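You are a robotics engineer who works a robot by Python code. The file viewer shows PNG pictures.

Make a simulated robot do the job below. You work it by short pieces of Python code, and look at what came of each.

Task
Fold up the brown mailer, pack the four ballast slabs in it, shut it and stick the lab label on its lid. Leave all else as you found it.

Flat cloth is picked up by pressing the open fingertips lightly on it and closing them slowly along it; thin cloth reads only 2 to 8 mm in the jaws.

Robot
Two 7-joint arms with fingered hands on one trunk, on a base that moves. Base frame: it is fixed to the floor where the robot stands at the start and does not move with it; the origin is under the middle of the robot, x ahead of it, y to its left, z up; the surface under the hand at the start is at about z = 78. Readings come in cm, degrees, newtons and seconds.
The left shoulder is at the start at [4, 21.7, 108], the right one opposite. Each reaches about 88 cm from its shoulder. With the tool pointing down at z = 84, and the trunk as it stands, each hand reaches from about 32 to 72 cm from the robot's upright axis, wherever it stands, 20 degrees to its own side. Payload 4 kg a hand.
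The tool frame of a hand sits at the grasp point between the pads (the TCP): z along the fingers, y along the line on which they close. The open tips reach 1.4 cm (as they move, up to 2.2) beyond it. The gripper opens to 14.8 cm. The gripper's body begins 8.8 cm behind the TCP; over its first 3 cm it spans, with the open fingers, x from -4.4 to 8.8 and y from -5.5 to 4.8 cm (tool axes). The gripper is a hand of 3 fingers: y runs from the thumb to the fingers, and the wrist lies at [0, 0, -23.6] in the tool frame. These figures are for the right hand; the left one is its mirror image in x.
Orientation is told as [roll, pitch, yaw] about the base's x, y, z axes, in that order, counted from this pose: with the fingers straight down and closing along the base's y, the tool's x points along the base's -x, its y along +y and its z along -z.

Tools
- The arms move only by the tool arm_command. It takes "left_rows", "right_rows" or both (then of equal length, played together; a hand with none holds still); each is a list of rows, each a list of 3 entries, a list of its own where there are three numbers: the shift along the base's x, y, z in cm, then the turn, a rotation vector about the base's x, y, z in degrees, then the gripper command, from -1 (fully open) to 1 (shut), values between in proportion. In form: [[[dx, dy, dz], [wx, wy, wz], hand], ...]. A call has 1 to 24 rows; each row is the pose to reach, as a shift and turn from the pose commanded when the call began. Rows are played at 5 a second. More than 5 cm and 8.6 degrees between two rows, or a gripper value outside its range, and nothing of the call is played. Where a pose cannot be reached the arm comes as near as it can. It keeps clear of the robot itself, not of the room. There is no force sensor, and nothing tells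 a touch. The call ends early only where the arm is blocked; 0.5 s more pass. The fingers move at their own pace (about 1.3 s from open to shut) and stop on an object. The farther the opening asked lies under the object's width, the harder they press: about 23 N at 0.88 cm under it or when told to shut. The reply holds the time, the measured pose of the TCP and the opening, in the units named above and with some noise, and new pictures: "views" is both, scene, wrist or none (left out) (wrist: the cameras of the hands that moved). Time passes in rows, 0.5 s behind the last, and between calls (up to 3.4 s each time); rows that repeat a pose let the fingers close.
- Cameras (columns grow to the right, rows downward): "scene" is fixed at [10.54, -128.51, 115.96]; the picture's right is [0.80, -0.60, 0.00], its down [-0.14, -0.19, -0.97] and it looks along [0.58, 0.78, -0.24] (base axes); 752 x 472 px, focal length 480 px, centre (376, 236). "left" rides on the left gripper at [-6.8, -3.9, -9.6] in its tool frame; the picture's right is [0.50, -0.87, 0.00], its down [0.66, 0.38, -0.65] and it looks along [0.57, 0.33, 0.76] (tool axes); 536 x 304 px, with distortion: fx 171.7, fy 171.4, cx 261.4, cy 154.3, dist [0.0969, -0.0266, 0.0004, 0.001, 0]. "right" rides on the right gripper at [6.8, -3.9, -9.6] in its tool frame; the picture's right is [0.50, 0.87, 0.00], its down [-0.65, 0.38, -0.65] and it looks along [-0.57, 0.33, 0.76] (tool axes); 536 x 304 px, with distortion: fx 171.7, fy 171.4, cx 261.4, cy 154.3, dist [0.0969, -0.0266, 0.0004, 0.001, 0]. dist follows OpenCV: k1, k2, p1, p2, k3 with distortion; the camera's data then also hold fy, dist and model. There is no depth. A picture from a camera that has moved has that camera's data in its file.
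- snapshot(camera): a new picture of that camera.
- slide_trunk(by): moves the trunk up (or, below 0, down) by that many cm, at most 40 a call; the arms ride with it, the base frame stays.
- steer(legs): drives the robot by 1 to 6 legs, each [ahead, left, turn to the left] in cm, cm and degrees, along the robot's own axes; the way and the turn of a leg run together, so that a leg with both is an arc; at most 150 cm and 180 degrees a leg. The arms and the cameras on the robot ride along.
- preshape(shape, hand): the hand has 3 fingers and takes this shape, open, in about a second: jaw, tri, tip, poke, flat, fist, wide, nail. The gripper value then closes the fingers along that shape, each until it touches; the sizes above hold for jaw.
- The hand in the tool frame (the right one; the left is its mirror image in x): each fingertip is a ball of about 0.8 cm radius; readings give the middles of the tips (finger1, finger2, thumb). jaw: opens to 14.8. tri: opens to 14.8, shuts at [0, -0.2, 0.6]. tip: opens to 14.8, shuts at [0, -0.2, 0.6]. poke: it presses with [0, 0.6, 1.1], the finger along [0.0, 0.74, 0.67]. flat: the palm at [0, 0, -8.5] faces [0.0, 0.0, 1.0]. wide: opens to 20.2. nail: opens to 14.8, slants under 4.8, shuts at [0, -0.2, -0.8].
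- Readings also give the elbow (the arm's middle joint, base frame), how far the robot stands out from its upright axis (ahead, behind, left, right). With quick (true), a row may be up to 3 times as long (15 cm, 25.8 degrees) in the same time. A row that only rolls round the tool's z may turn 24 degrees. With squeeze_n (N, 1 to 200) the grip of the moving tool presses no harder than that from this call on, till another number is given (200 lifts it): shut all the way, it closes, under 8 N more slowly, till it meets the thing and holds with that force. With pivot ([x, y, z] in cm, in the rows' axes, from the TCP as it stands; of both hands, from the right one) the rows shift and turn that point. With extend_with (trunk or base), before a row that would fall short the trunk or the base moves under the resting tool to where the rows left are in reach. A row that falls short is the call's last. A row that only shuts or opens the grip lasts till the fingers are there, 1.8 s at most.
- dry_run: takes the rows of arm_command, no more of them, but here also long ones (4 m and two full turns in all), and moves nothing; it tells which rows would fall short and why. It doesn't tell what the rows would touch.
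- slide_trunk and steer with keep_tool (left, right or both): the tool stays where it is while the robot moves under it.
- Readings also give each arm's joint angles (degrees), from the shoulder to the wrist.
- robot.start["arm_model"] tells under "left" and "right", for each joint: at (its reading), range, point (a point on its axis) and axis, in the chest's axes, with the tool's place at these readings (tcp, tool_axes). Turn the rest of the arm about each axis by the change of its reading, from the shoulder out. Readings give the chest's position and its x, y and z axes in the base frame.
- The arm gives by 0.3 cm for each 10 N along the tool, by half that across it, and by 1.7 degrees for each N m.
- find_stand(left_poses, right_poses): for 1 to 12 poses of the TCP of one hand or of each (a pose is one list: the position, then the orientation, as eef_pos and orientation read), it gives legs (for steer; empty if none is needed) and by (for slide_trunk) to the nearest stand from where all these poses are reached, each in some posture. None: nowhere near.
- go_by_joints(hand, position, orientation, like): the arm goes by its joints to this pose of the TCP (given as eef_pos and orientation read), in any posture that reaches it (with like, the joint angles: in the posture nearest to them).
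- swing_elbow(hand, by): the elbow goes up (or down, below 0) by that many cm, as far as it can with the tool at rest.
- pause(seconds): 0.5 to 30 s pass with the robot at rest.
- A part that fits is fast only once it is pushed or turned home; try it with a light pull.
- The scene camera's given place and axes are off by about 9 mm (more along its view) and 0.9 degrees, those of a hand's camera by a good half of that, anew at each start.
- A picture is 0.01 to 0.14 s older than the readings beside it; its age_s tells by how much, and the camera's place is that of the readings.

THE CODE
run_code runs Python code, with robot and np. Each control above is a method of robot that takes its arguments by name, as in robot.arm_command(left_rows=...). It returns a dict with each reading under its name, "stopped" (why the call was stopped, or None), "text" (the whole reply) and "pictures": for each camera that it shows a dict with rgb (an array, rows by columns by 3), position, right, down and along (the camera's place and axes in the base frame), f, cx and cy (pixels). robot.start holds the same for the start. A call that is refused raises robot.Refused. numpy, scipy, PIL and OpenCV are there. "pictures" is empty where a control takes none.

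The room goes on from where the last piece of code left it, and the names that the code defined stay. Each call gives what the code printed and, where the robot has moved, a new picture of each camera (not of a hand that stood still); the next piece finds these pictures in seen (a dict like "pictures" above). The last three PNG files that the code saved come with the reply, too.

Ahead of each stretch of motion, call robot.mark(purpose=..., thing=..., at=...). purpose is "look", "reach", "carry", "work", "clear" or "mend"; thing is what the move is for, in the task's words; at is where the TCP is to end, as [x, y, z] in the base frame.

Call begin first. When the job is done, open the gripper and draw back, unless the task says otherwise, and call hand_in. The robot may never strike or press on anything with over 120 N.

Request:
begin()

```text
The code runs in /workdir/runs/start0.
time_s: 0.0
left_eef_pos: [54.06, 12.8, 101.55]
left_orientation: [0.0, 0.2, 0.0]
left_grip_width: 14.77
left_shape: jaw
left_fingertips: [[-7.11, 4.16, 0.69], [7.04, 4.11, 0.62], [-0.08, -8.18, 0.62]]
left_joint angles: [114.4, 24.4, -99.0, 80.8, -107.4, 116.4, -73.3]
left_elbow: [35.56, 34.2, 121.92]
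right_eef_pos: [41.5, -31.83, 107.28]
right_orientation: [0.1, 0.1, 0.0]
right_grip_width: 14.78
right_shape: jaw
right_fingertips: [[7.12, 4.09, 0.59], [-7.02, 4.1, 0.59], [-0.01, -8.25, 0.56]]
right_joint angles: [118.4, 56.3, -85.0, 104.6, -126.4, 148.1, 83.7]
right_elbow: [24.02, -50.15, 119.16]
trunk travel left (down, up): [-25.0, 25.6]
robot x, y, heading: [-0.0, -0.09, 0.1]
stands out: [63.5, 27.6, 41.2, 57.5]
chest position: [0.51, -0.18, 107.99]
chest axes: [[1.0, 0.0, -0.0045], [0.0, 1.0, 0.0009], [0.0045, -0.0009, 1.0]]
at 0 s; pictures: scene, right, left
```

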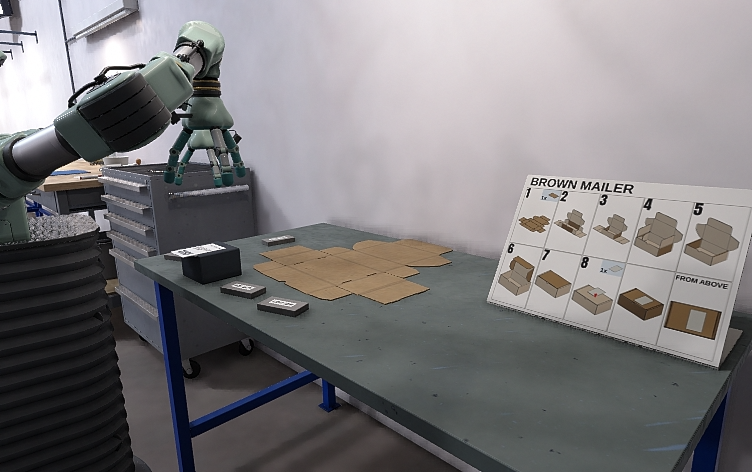

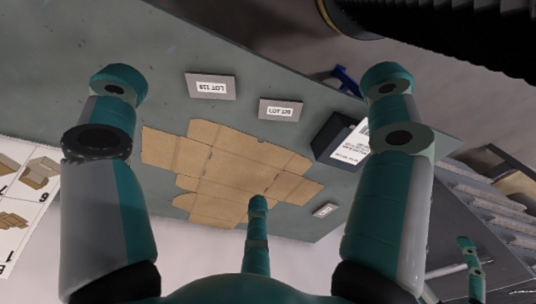

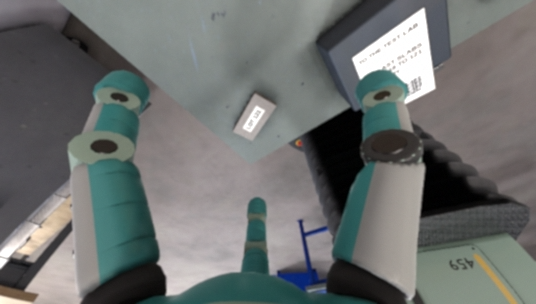

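```python
from PIL import Image
import cv2
print(robot.start.keys())
for k,v in robot.start['pictures'].items():
    print(k,{a:b for a,b in v.items() if a!='rgb'})
print(robot.start['arm_model'])
s=robot.start['pictures']['scene']['rgb']
Image.fromarray(s[165:375,480:752]).resize((272*5,210*5),Image.BICUBIC).save('card.png')
Image.fromarray(s[220:330,150:470]).resize((320*5,110*5),Image.BICUBIC).save('tab.png')
r=robot.start['pictures']['right']['rgb']
Image.fromarray(r[50:260,130:400]).resize((270*5,210*5),Image.BICUBIC).save('r.png')
```

```text
dict_keys(['stopped', 'text', 'time_s', 'left_eef_pos', 'left_orientation', 'left_grip_width', 'left_shape', 'left_fingertips', 'left_joint angles', 'left_elbow', 'right_eef_pos', 'right_orientation', 'right_grip_width', 'right_shape', 'right_fingertips', 'right_joint angles', 'right_elbow', 'trunk travel left (down, up)', 'robot x, y, heading', 'stands out', 'chest position', 'chest axes', 'pictures', 'arm_model'])
scene {'position': array([  10.54, -128.51,  115.96]), 'right': array([ 0.8022, -0.5971,  0.    ]), 'down': array([-0.1414, -0.19  , -0.9715]), 'along': array([ 0.5801,  0.7793, -0.2369]), 'f': 480.4, 'cx': 376.0, 'cy': 236.0, 'age_s': 0.081}
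right {'position': array([ 34.62, -35.66, 116.73]), 'right': array([-0.4988,  0.8667,  0.0016]), 'down': array([0.6572, 0.377 , 0.6527]), 'along': array([ 0.5651,  0.3267, -0.7577]), 'f': 171.7, 'cx': 261.4, 'cy': 154.3, 'fy': 171.4, 'dist': array([ 0.0969, -0.0266,  0.0004,  0.001 ,  0.    ]), 'model': 'radial', 'age_s': 0.04}
left {'position': array([ 60.96,   8.87, 111.13]), 'right': array([-0.4992, -0.8665, -0.    ]), 'down': array([-0.6565,  0.3783,  0.6525]), 'along': array([-0.5655,  0.3258, -0.7577]), 'f': 171.7, 'cx': 261.4, 'cy': 154.3, 'fy': 171.4, 'dist': array([ 0.0969, -0.0266,  0.0004,  0.001 ,  0.    ]), 'model': 'radial', 'age_s': 0.04}
{'left': {'at': [114.43, 24.42, -99.03, 80.82, -107.42, 116.44, -73.32], 'range': [[-66.0, 170.0], [-23.0, 147.0], [-147.0, 147.0], [2.0, 144.0], [-164.0, 164.0], [-164.0, 164.0], [-172.0, 172.0]], 'point': [[3.52, 14.74, 0.08], [3.52, 21.76, 0.08], [12.58, 26.29, 4.24], [35.05, 34.17, 14.04], [42.3, 28.52, 15.95], [52.93, 13.0, 17.63], [52.97, 13.0, 12.13]], 'axis': [[0.0, -1.0, 0.0009], [-0.4177, 0.0009, 0.9086], [-0.8273, -0.4138, -0.3799], [0.3536, 0.1421, -0.9246], [-0.563, 0.8217, -0.089], [0.244, 0.8302, 0.5012], [-0.008, 0.0011, 1.0]], 'slides': [False, False, False, False, False, False, False], 'tcp': [53.12, 12.98, -5.94], 'tool_axes': [[-1.0, -0.0007, -0.008], [-0.0007, 1.0, -0.0011], [0.008, -0.0011, -1.0]]}, 'right': {'at': [118.45, 56.26, -85.04, 104.62, -126.43, 148.13, 83.65], 'range': [[-66.0, 170.0], [-23.0, 147.0], [-147.0, 147.0], [2.0, 144.0], [-164.0, 164.0], [-164.0, 164.0], [-172.0, 172.0]], 'point': [[3.52, -14.54, 0.11], [3.52, -21.55, 0.12], [8.86, -30.66, 3.05], [23.37, -50.25, 11.31], [30.11, -45.62, 15.92], [40.31, -31.53, 23.29], [40.35, -31.54, 17.79]], 'axis': [[0.0, -1.0, 0.0009], [0.4803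, -0.0008, -0.8771], [0.4872, -0.8313, 0.2675], [-0.5416, -0.0473, 0.8393], [0.5399, 0.7457, 0.3904], [0.0996, 0.8603, -0.4999], [0.0078, -0.0006, -1.0]], 'slides': [False, False, False, False, False, False, False], 'tcp': [40.49, -31.55, -0.27], 'tool_axes': [[-1.0, -0.0001, -0.0078], [0.0, 1.0, -0.0006], [0.0078, -0.0006, -1.0]]}}
at 0 s; pictures: card.png, tab.png, r.png
```

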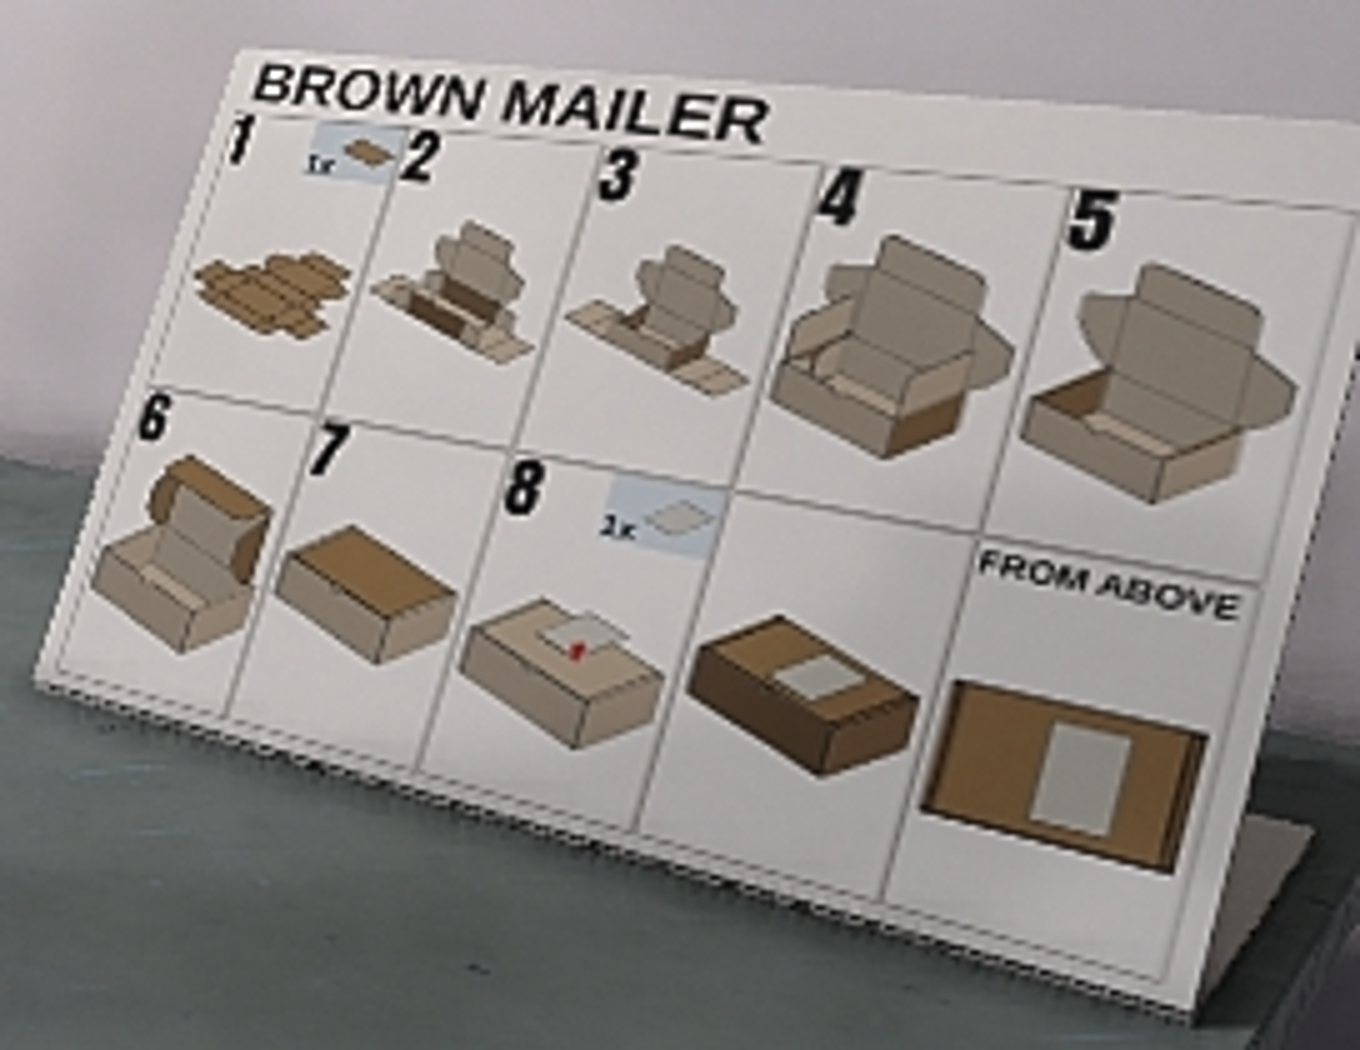

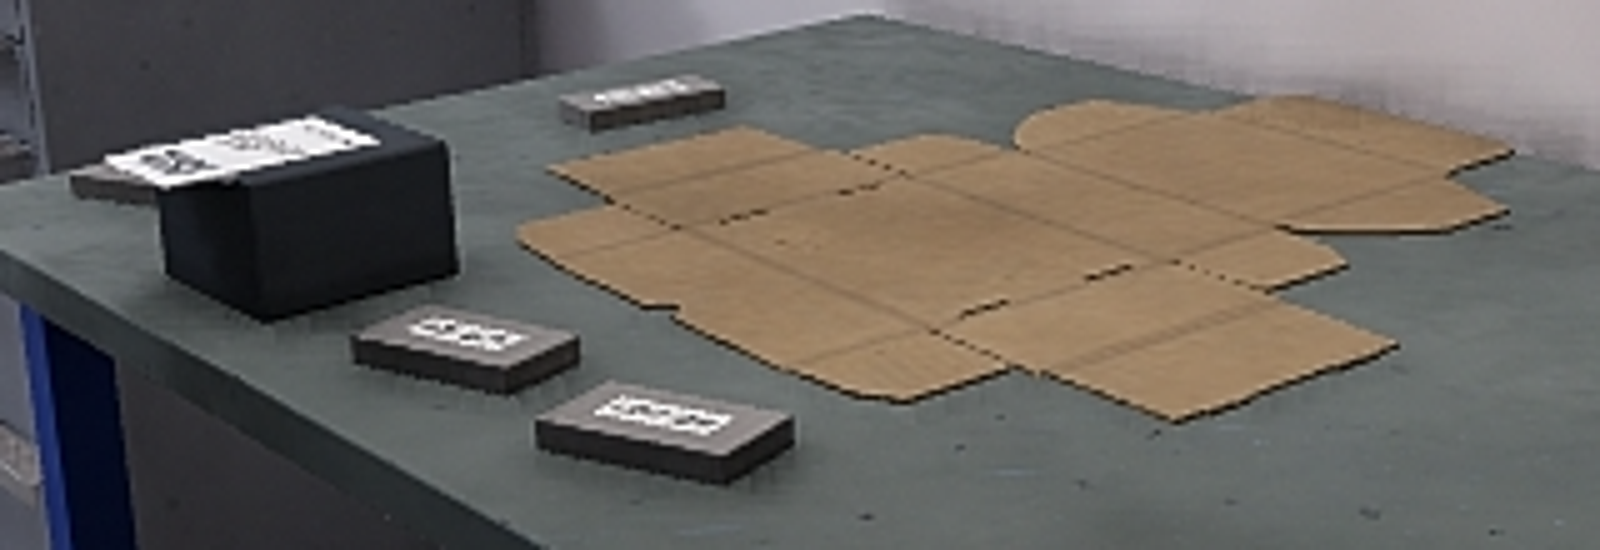

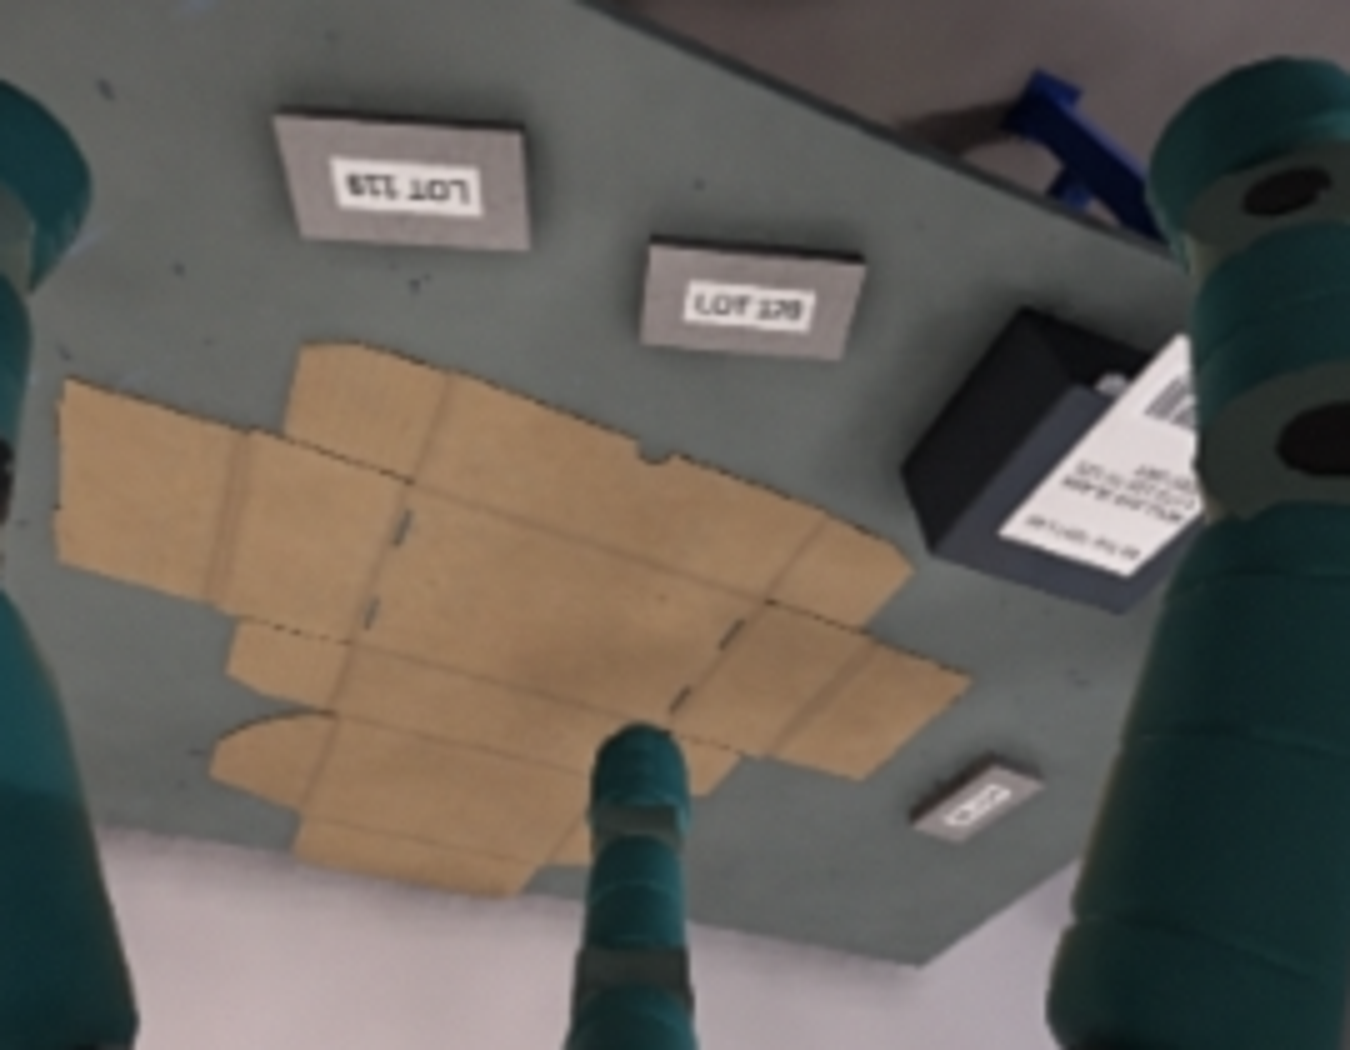

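```python
import time
from scipy.spatial.transform import Rotation as Rot
def snap(cam,n=1):
    ps=[robot.snapshot(camera=cam)['pictures'][cam] for i in range(n)]
    p=dict(ps[-1]); p['rgb']=np.mean([q['rgb'].astype(float) for q in ps],0).astype(np.uint8)
    for k in ['position','right','down','along']:
        p[k]=np.mean([q[k] for q in ps],0)
    return p
def proj(p,P):
    P=np.asarray(P,float); d=P-p['position']
    x=d@p['right'];y=d@p['down'];z=d@p['along']
    z=np.where(z<1e-3,1e-3,z)
    x=x/z;y=y/z
    if 'dist' in p:
        k1,k2,p1,p2,k3=p['dist']; r2=x*x+y*y
        bad=r2>3.6
        f=1+k1*r2+k2*r2*r2+k3*r2**3
        xd=x*f+2*p1*x*y+p2*(r2+2*x*x); yd=y*f+p1*(r2+2*y*y)+2*p2*x*y
        x=np.where(bad,99,xd);y=np.where(bad,99,yd)
    return np.stack([p['f']*x+p['cx'],p.get('fy',p['f'])*y+p['cy']],-1)
def ray(p,uv):
    u,v=uv
    xd=(u-p['cx'])/p['f']; yd=(v-p['cy'])/p.get('fy',p['f'])
    x,y=xd,yd
    if 'dist' in p:
        k1,k2,p1,p2,k3=p['dist']
        for i in range(50):
            r2=x*x+y*y; f=1+k1*r2+k2*r2*r2
            x=(xd-2*p1*x*y-p2*(r2+2*x*x))/f; y=(yd-p1*(r2+2*y*y)-2*p2*x*y)/f
    d=x*p['right']+y*p['down']+p['along']
    return d/np.linalg.norm(d)
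def onz(p,uv,z):
    d=ray(p,uv); return p['position']+d*(z-p['position'][2])/d[2]
def tri(obs):
    A=np.zeros((3,3));b=np.zeros(3)
    for p,uv in obs:
        d=ray(p,uv);M=np.eye(3)-np.outer(d,d);A+=M;b+=M@p['position']
    X=np.linalg.solve(A,b)
    return X,[np.round(proj(p,X)-np.array(uv),1) for p,uv in obs]
def ortho(p,z,x0,x1,y0,y1,s=12,grid=5):
    # image up = +x, image left = +y
    xs=x1-(np.arange(int((x1-x0)*s))+.5)/s; ys=y1-(np.arange(int((y1-y0)*s))+.5)/s
    X,Y=np.meshgrid(xs,ys,indexing='ij')
    uv=proj(p,np.stack([X,Y,np.full_like(X,z)],-1)).astype(np.float32)
    im=cv2.remap(p['rgb'],uv[...,0],uv[...,1],cv2.INTER_CUBIC).copy()
    if grid:
        ov=im.copy()
        for x in np.arange(np.ceil(x0/grid)*grid,x1,grid):
            r=int((x1-x)*s); cv2.line(ov,(0,r),(im.shape[1],r),(0,255,255),1); cv2.putText(im,'%g'%x,(2,r-2),0,.45,(255,255,0),1);cv2.putText(ov,'%g'%x,(2,r-2),0,.45,(255,255,0),1)
        for y in np.arange(np.ceil(y0/grid)*grid,y1,grid):
            c=int((y1-y)*s); cv2.line(ov,(c,0),(c,im.shape[0]),(0,255,255),1); cv2.putText(im,'%g'%y,(c+2,12),0,.45,(255,255,0),1);cv2.putText(ov,'%g'%y,(c+2,12),0,.45,(255,255,0),1)
        im=cv2.addWeighted(im,.75,ov,.25,0)
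    return im
def save(im,n): Image.fromarray(im).save(n)
S0=snap('scene',6);R0=snap('right',6);L0=snap('left',6)
save(ortho(S0,78,25,105,-50,45),'o_s.png')
save(ortho(R0,78,25,105,-50,45),'o_r.png')
save(ortho(L0,78,25,105,-50,45),'o_l.png')
```

```text
at 0 s; pictures: o_s.png, o_r.png, o_l.png
```

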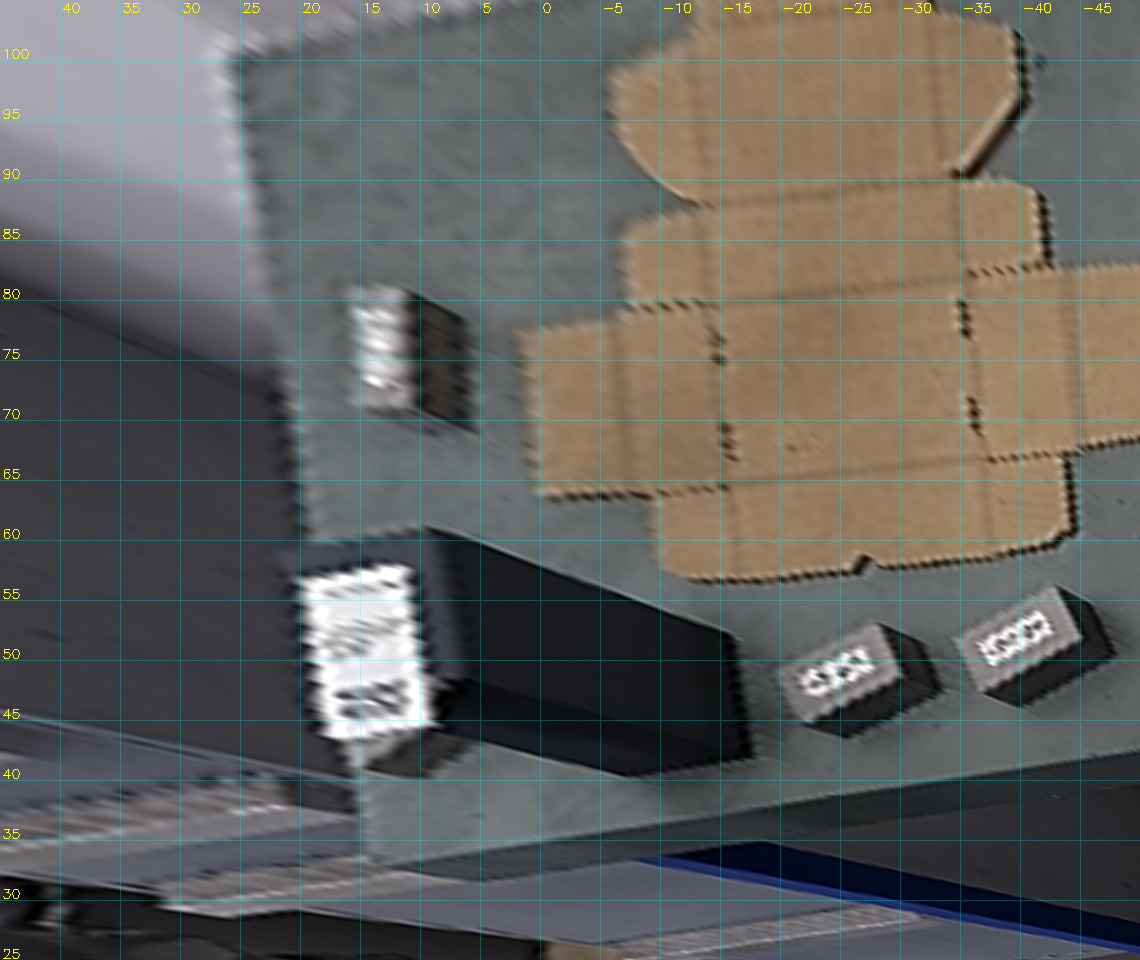

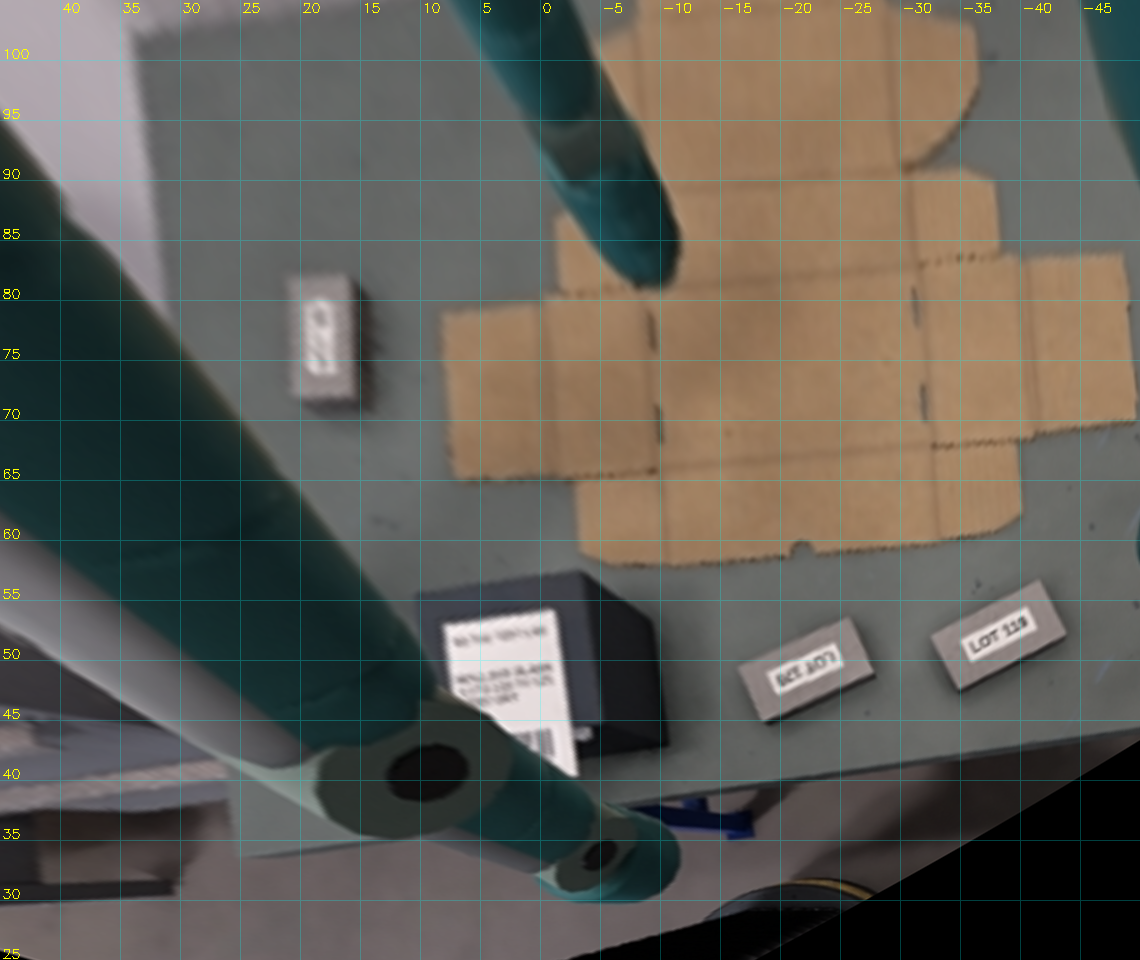

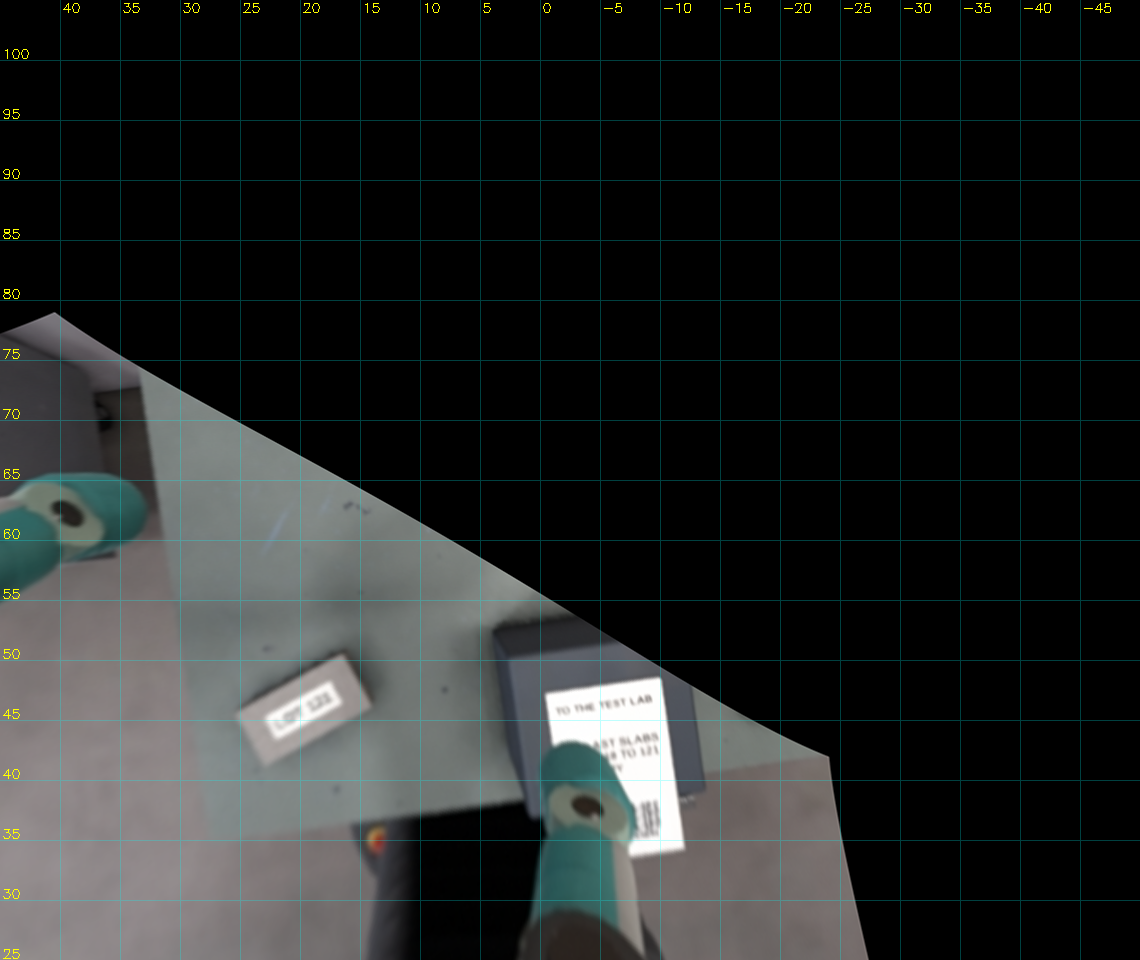

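```python
save(ortho(S0,78,52,115,-58,8,s=20),'o_s.png')
save(ortho(R0,78,52,115,-54,12,s=20),'o_r.png')
def crop(p,u0,v0,u1,v1,k=5,grid=10):
    im=cv2.resize(p['rgb'][v0:v1,u0:u1],None,fx=k,fy=k,interpolation=cv2.INTER_CUBIC)
    if grid:
        for u in range((u0//grid+1)*grid,u1,grid):
            c=int((u-u0+.5)*k); cv2.line(im,(c,0),(c,8),(255,255,0),1)
            if u%(2*grid)==0: cv2.putText(im,str(u),(c-12,20),0,.4,(255,255,0),1)
        for v in range((v0//grid+1)*grid,v1,grid):
            c=int((v-v0+.5)*k); cv2.line(im,(0,c),(8,c),(255,255,0),1)
            if v%(2*grid)==0: cv2.putText(im,str(v),(10,c+4),0,.4,(255,255,0),1)
    return im
# rectified card
src=np.float32([[528,175],[760,190],[718.5,368],[487,302]]);dst=np.float32([[0,0],[1500,0],[1500,900],[0,900]])
H=cv2.getPerspectiveTransform(src,dst)
save(cv2.warpPerspective(S0['rgb'],H,(1500,900),flags=cv2.INTER_LANCZOS4),'card.png')
```

```text
at 0 s; pictures: o_s.png, o_r.png, card.png
```

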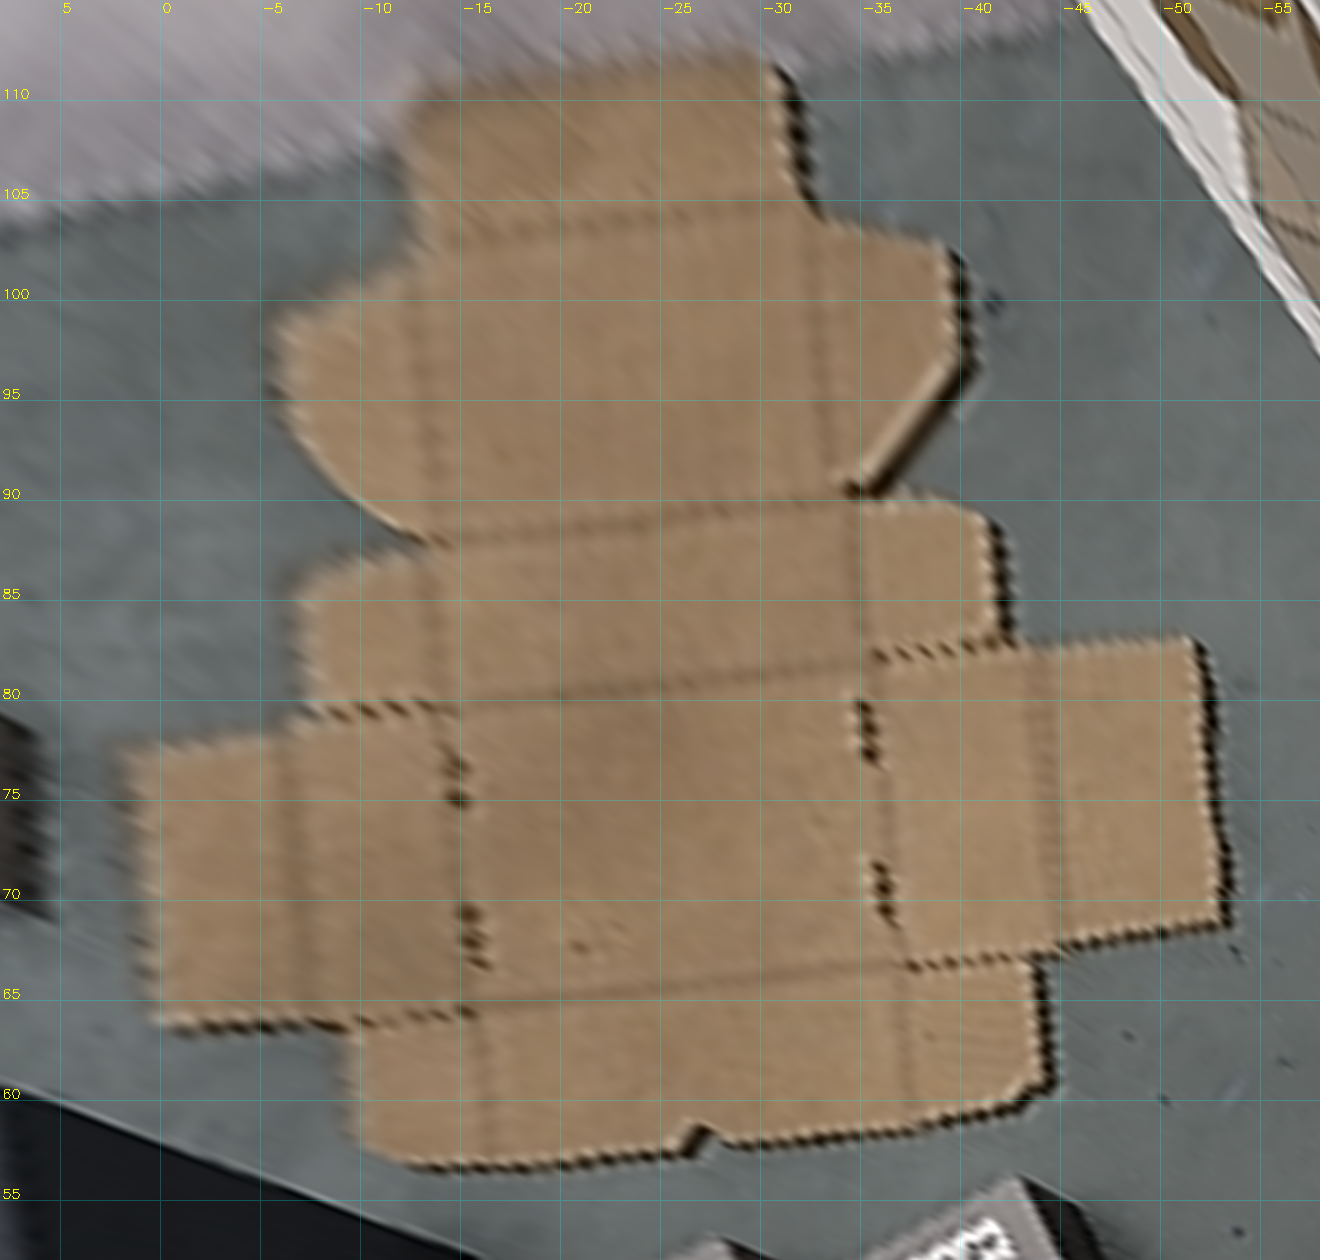

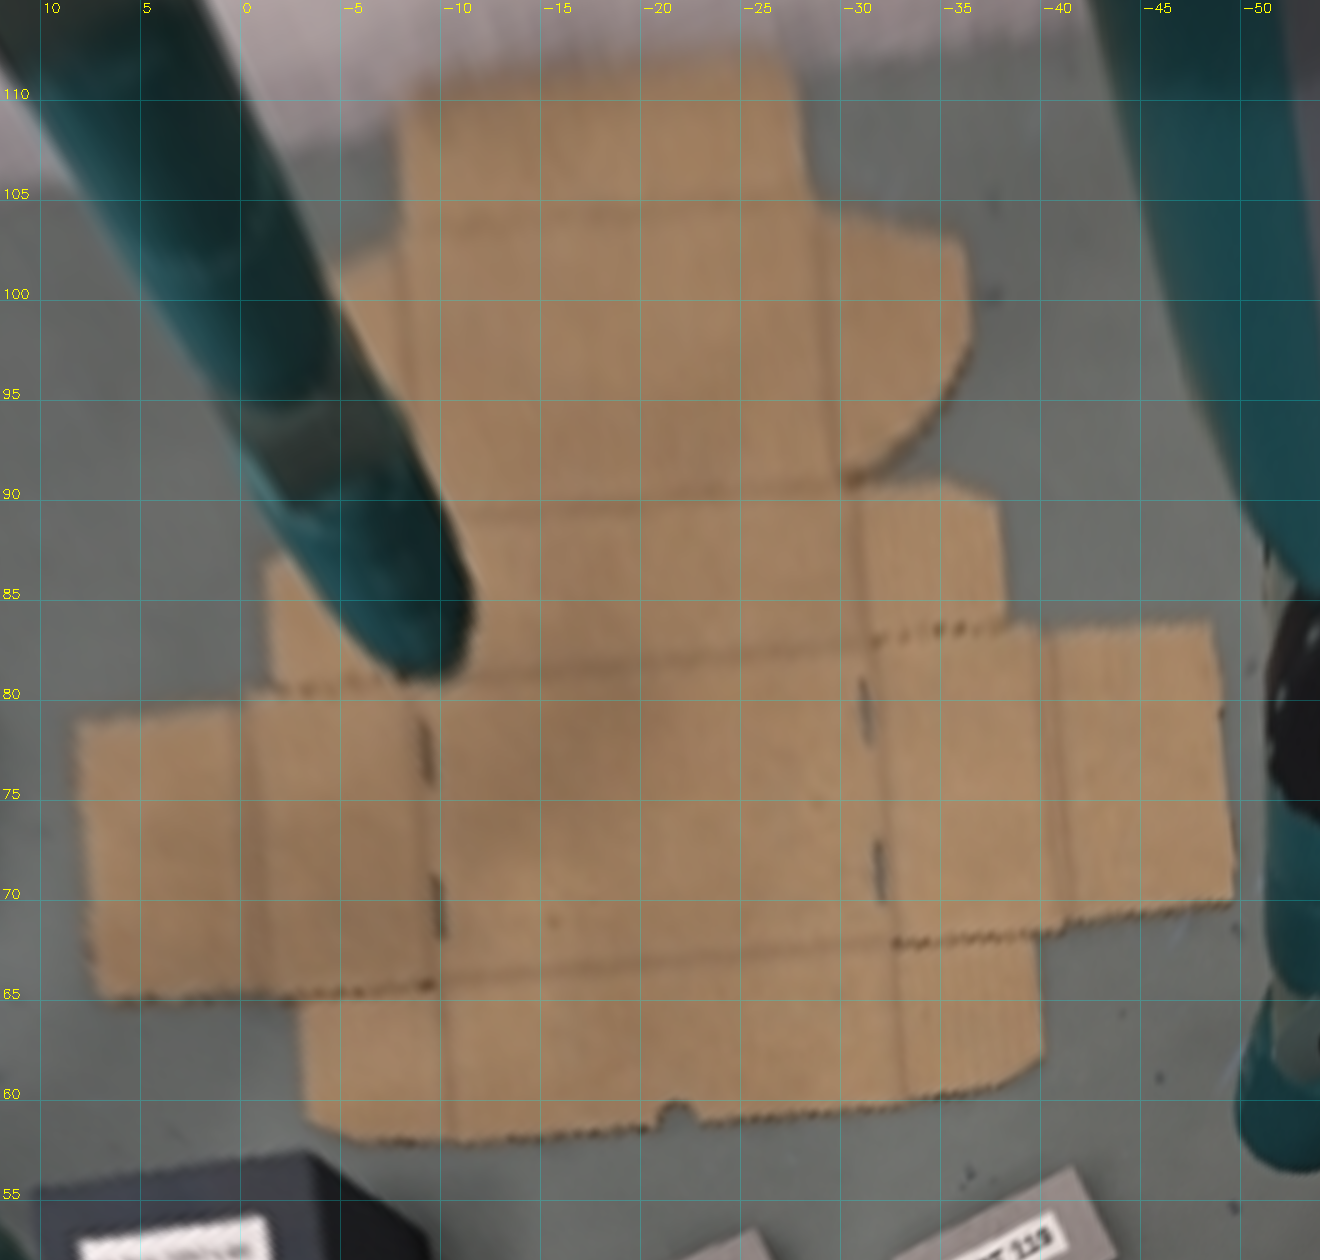

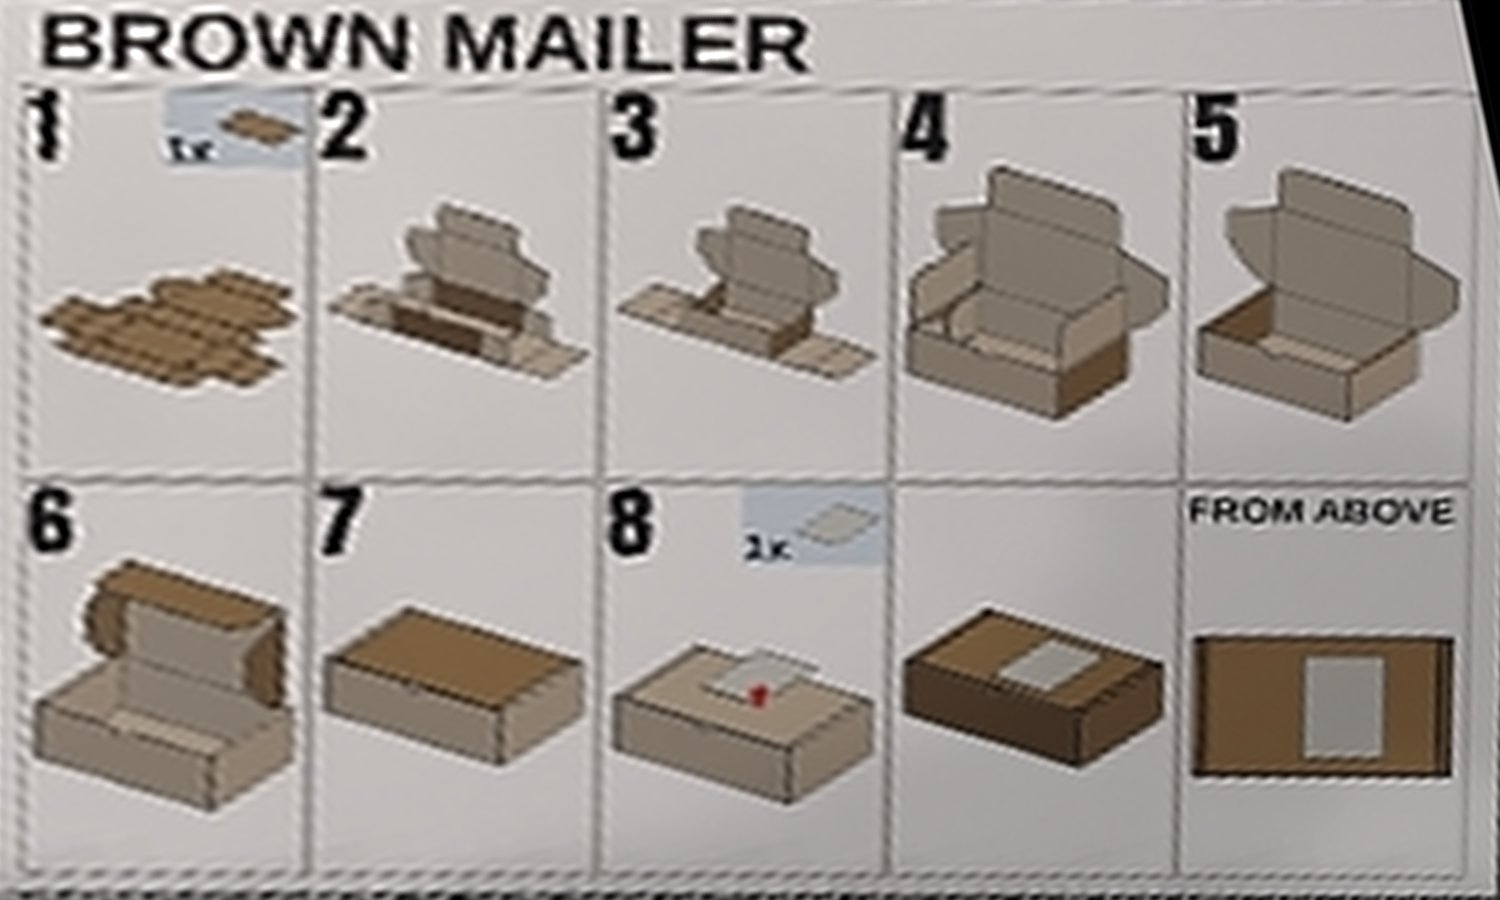

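```python
def Rtool(rpy):
    return Rot.from_euler('xyz',rpy,degrees=True).as_matrix()@np.diag([-1.,1,-1])
def tips(st,h):
    R=Rtool(st[h+'_orientation']); return np.array(st[h+'_eef_pos'])+np.array(st[h+'_fingertips'])@R.T
st=robot.start
def mark_pts(p,pts,u0,v0,u1,v1,k=5,r=0.8):
    im=crop(p,u0,v0,u1,v1,k)
    for P in pts:
        uv=proj(p,P); d=np.linalg.norm(P-p['position'])
        cv2.circle(im,(int((uv[0]-u0+.5)*k),int((uv[1]-v0+.5)*k)),max(2,int(r*p['f']/d*k)),(255,0,0),1)
    return im
T=np.vstack([tips(st,'right'),tips(st,'left')]);print(T,proj(S0,T))
save(mark_pts(S0,T,150,90,270,200,10),'a.png')
save(mark_pts(R0,tips(st,'right'),0,0,536,304,3),'b.png')
save(mark_pts(L0,tips(st,'left'),0,0,536,304,3),'c.png')
```

```text
[[ 34.37899356 -27.73897649 106.70956692]
 [ 48.51897206 -27.7289765  106.68490543]
 [ 41.50899747 -40.07901005 106.70558532]
 [ 61.16754813  16.96       100.83518567]
 [ 47.01787869  16.91       100.95457796]
 [ 54.13783531   4.62       100.92972453]] [[167.44807595 167.25352365]
 [237.11857208 163.5064831 ]
 [225.20680927 170.25310407]
 [224.15885054 169.99192746]
 [175.65767653 172.62708667]
 [214.71550228 174.92643958]]
at 0 s; pictures: a.png, b.png, c.png
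```

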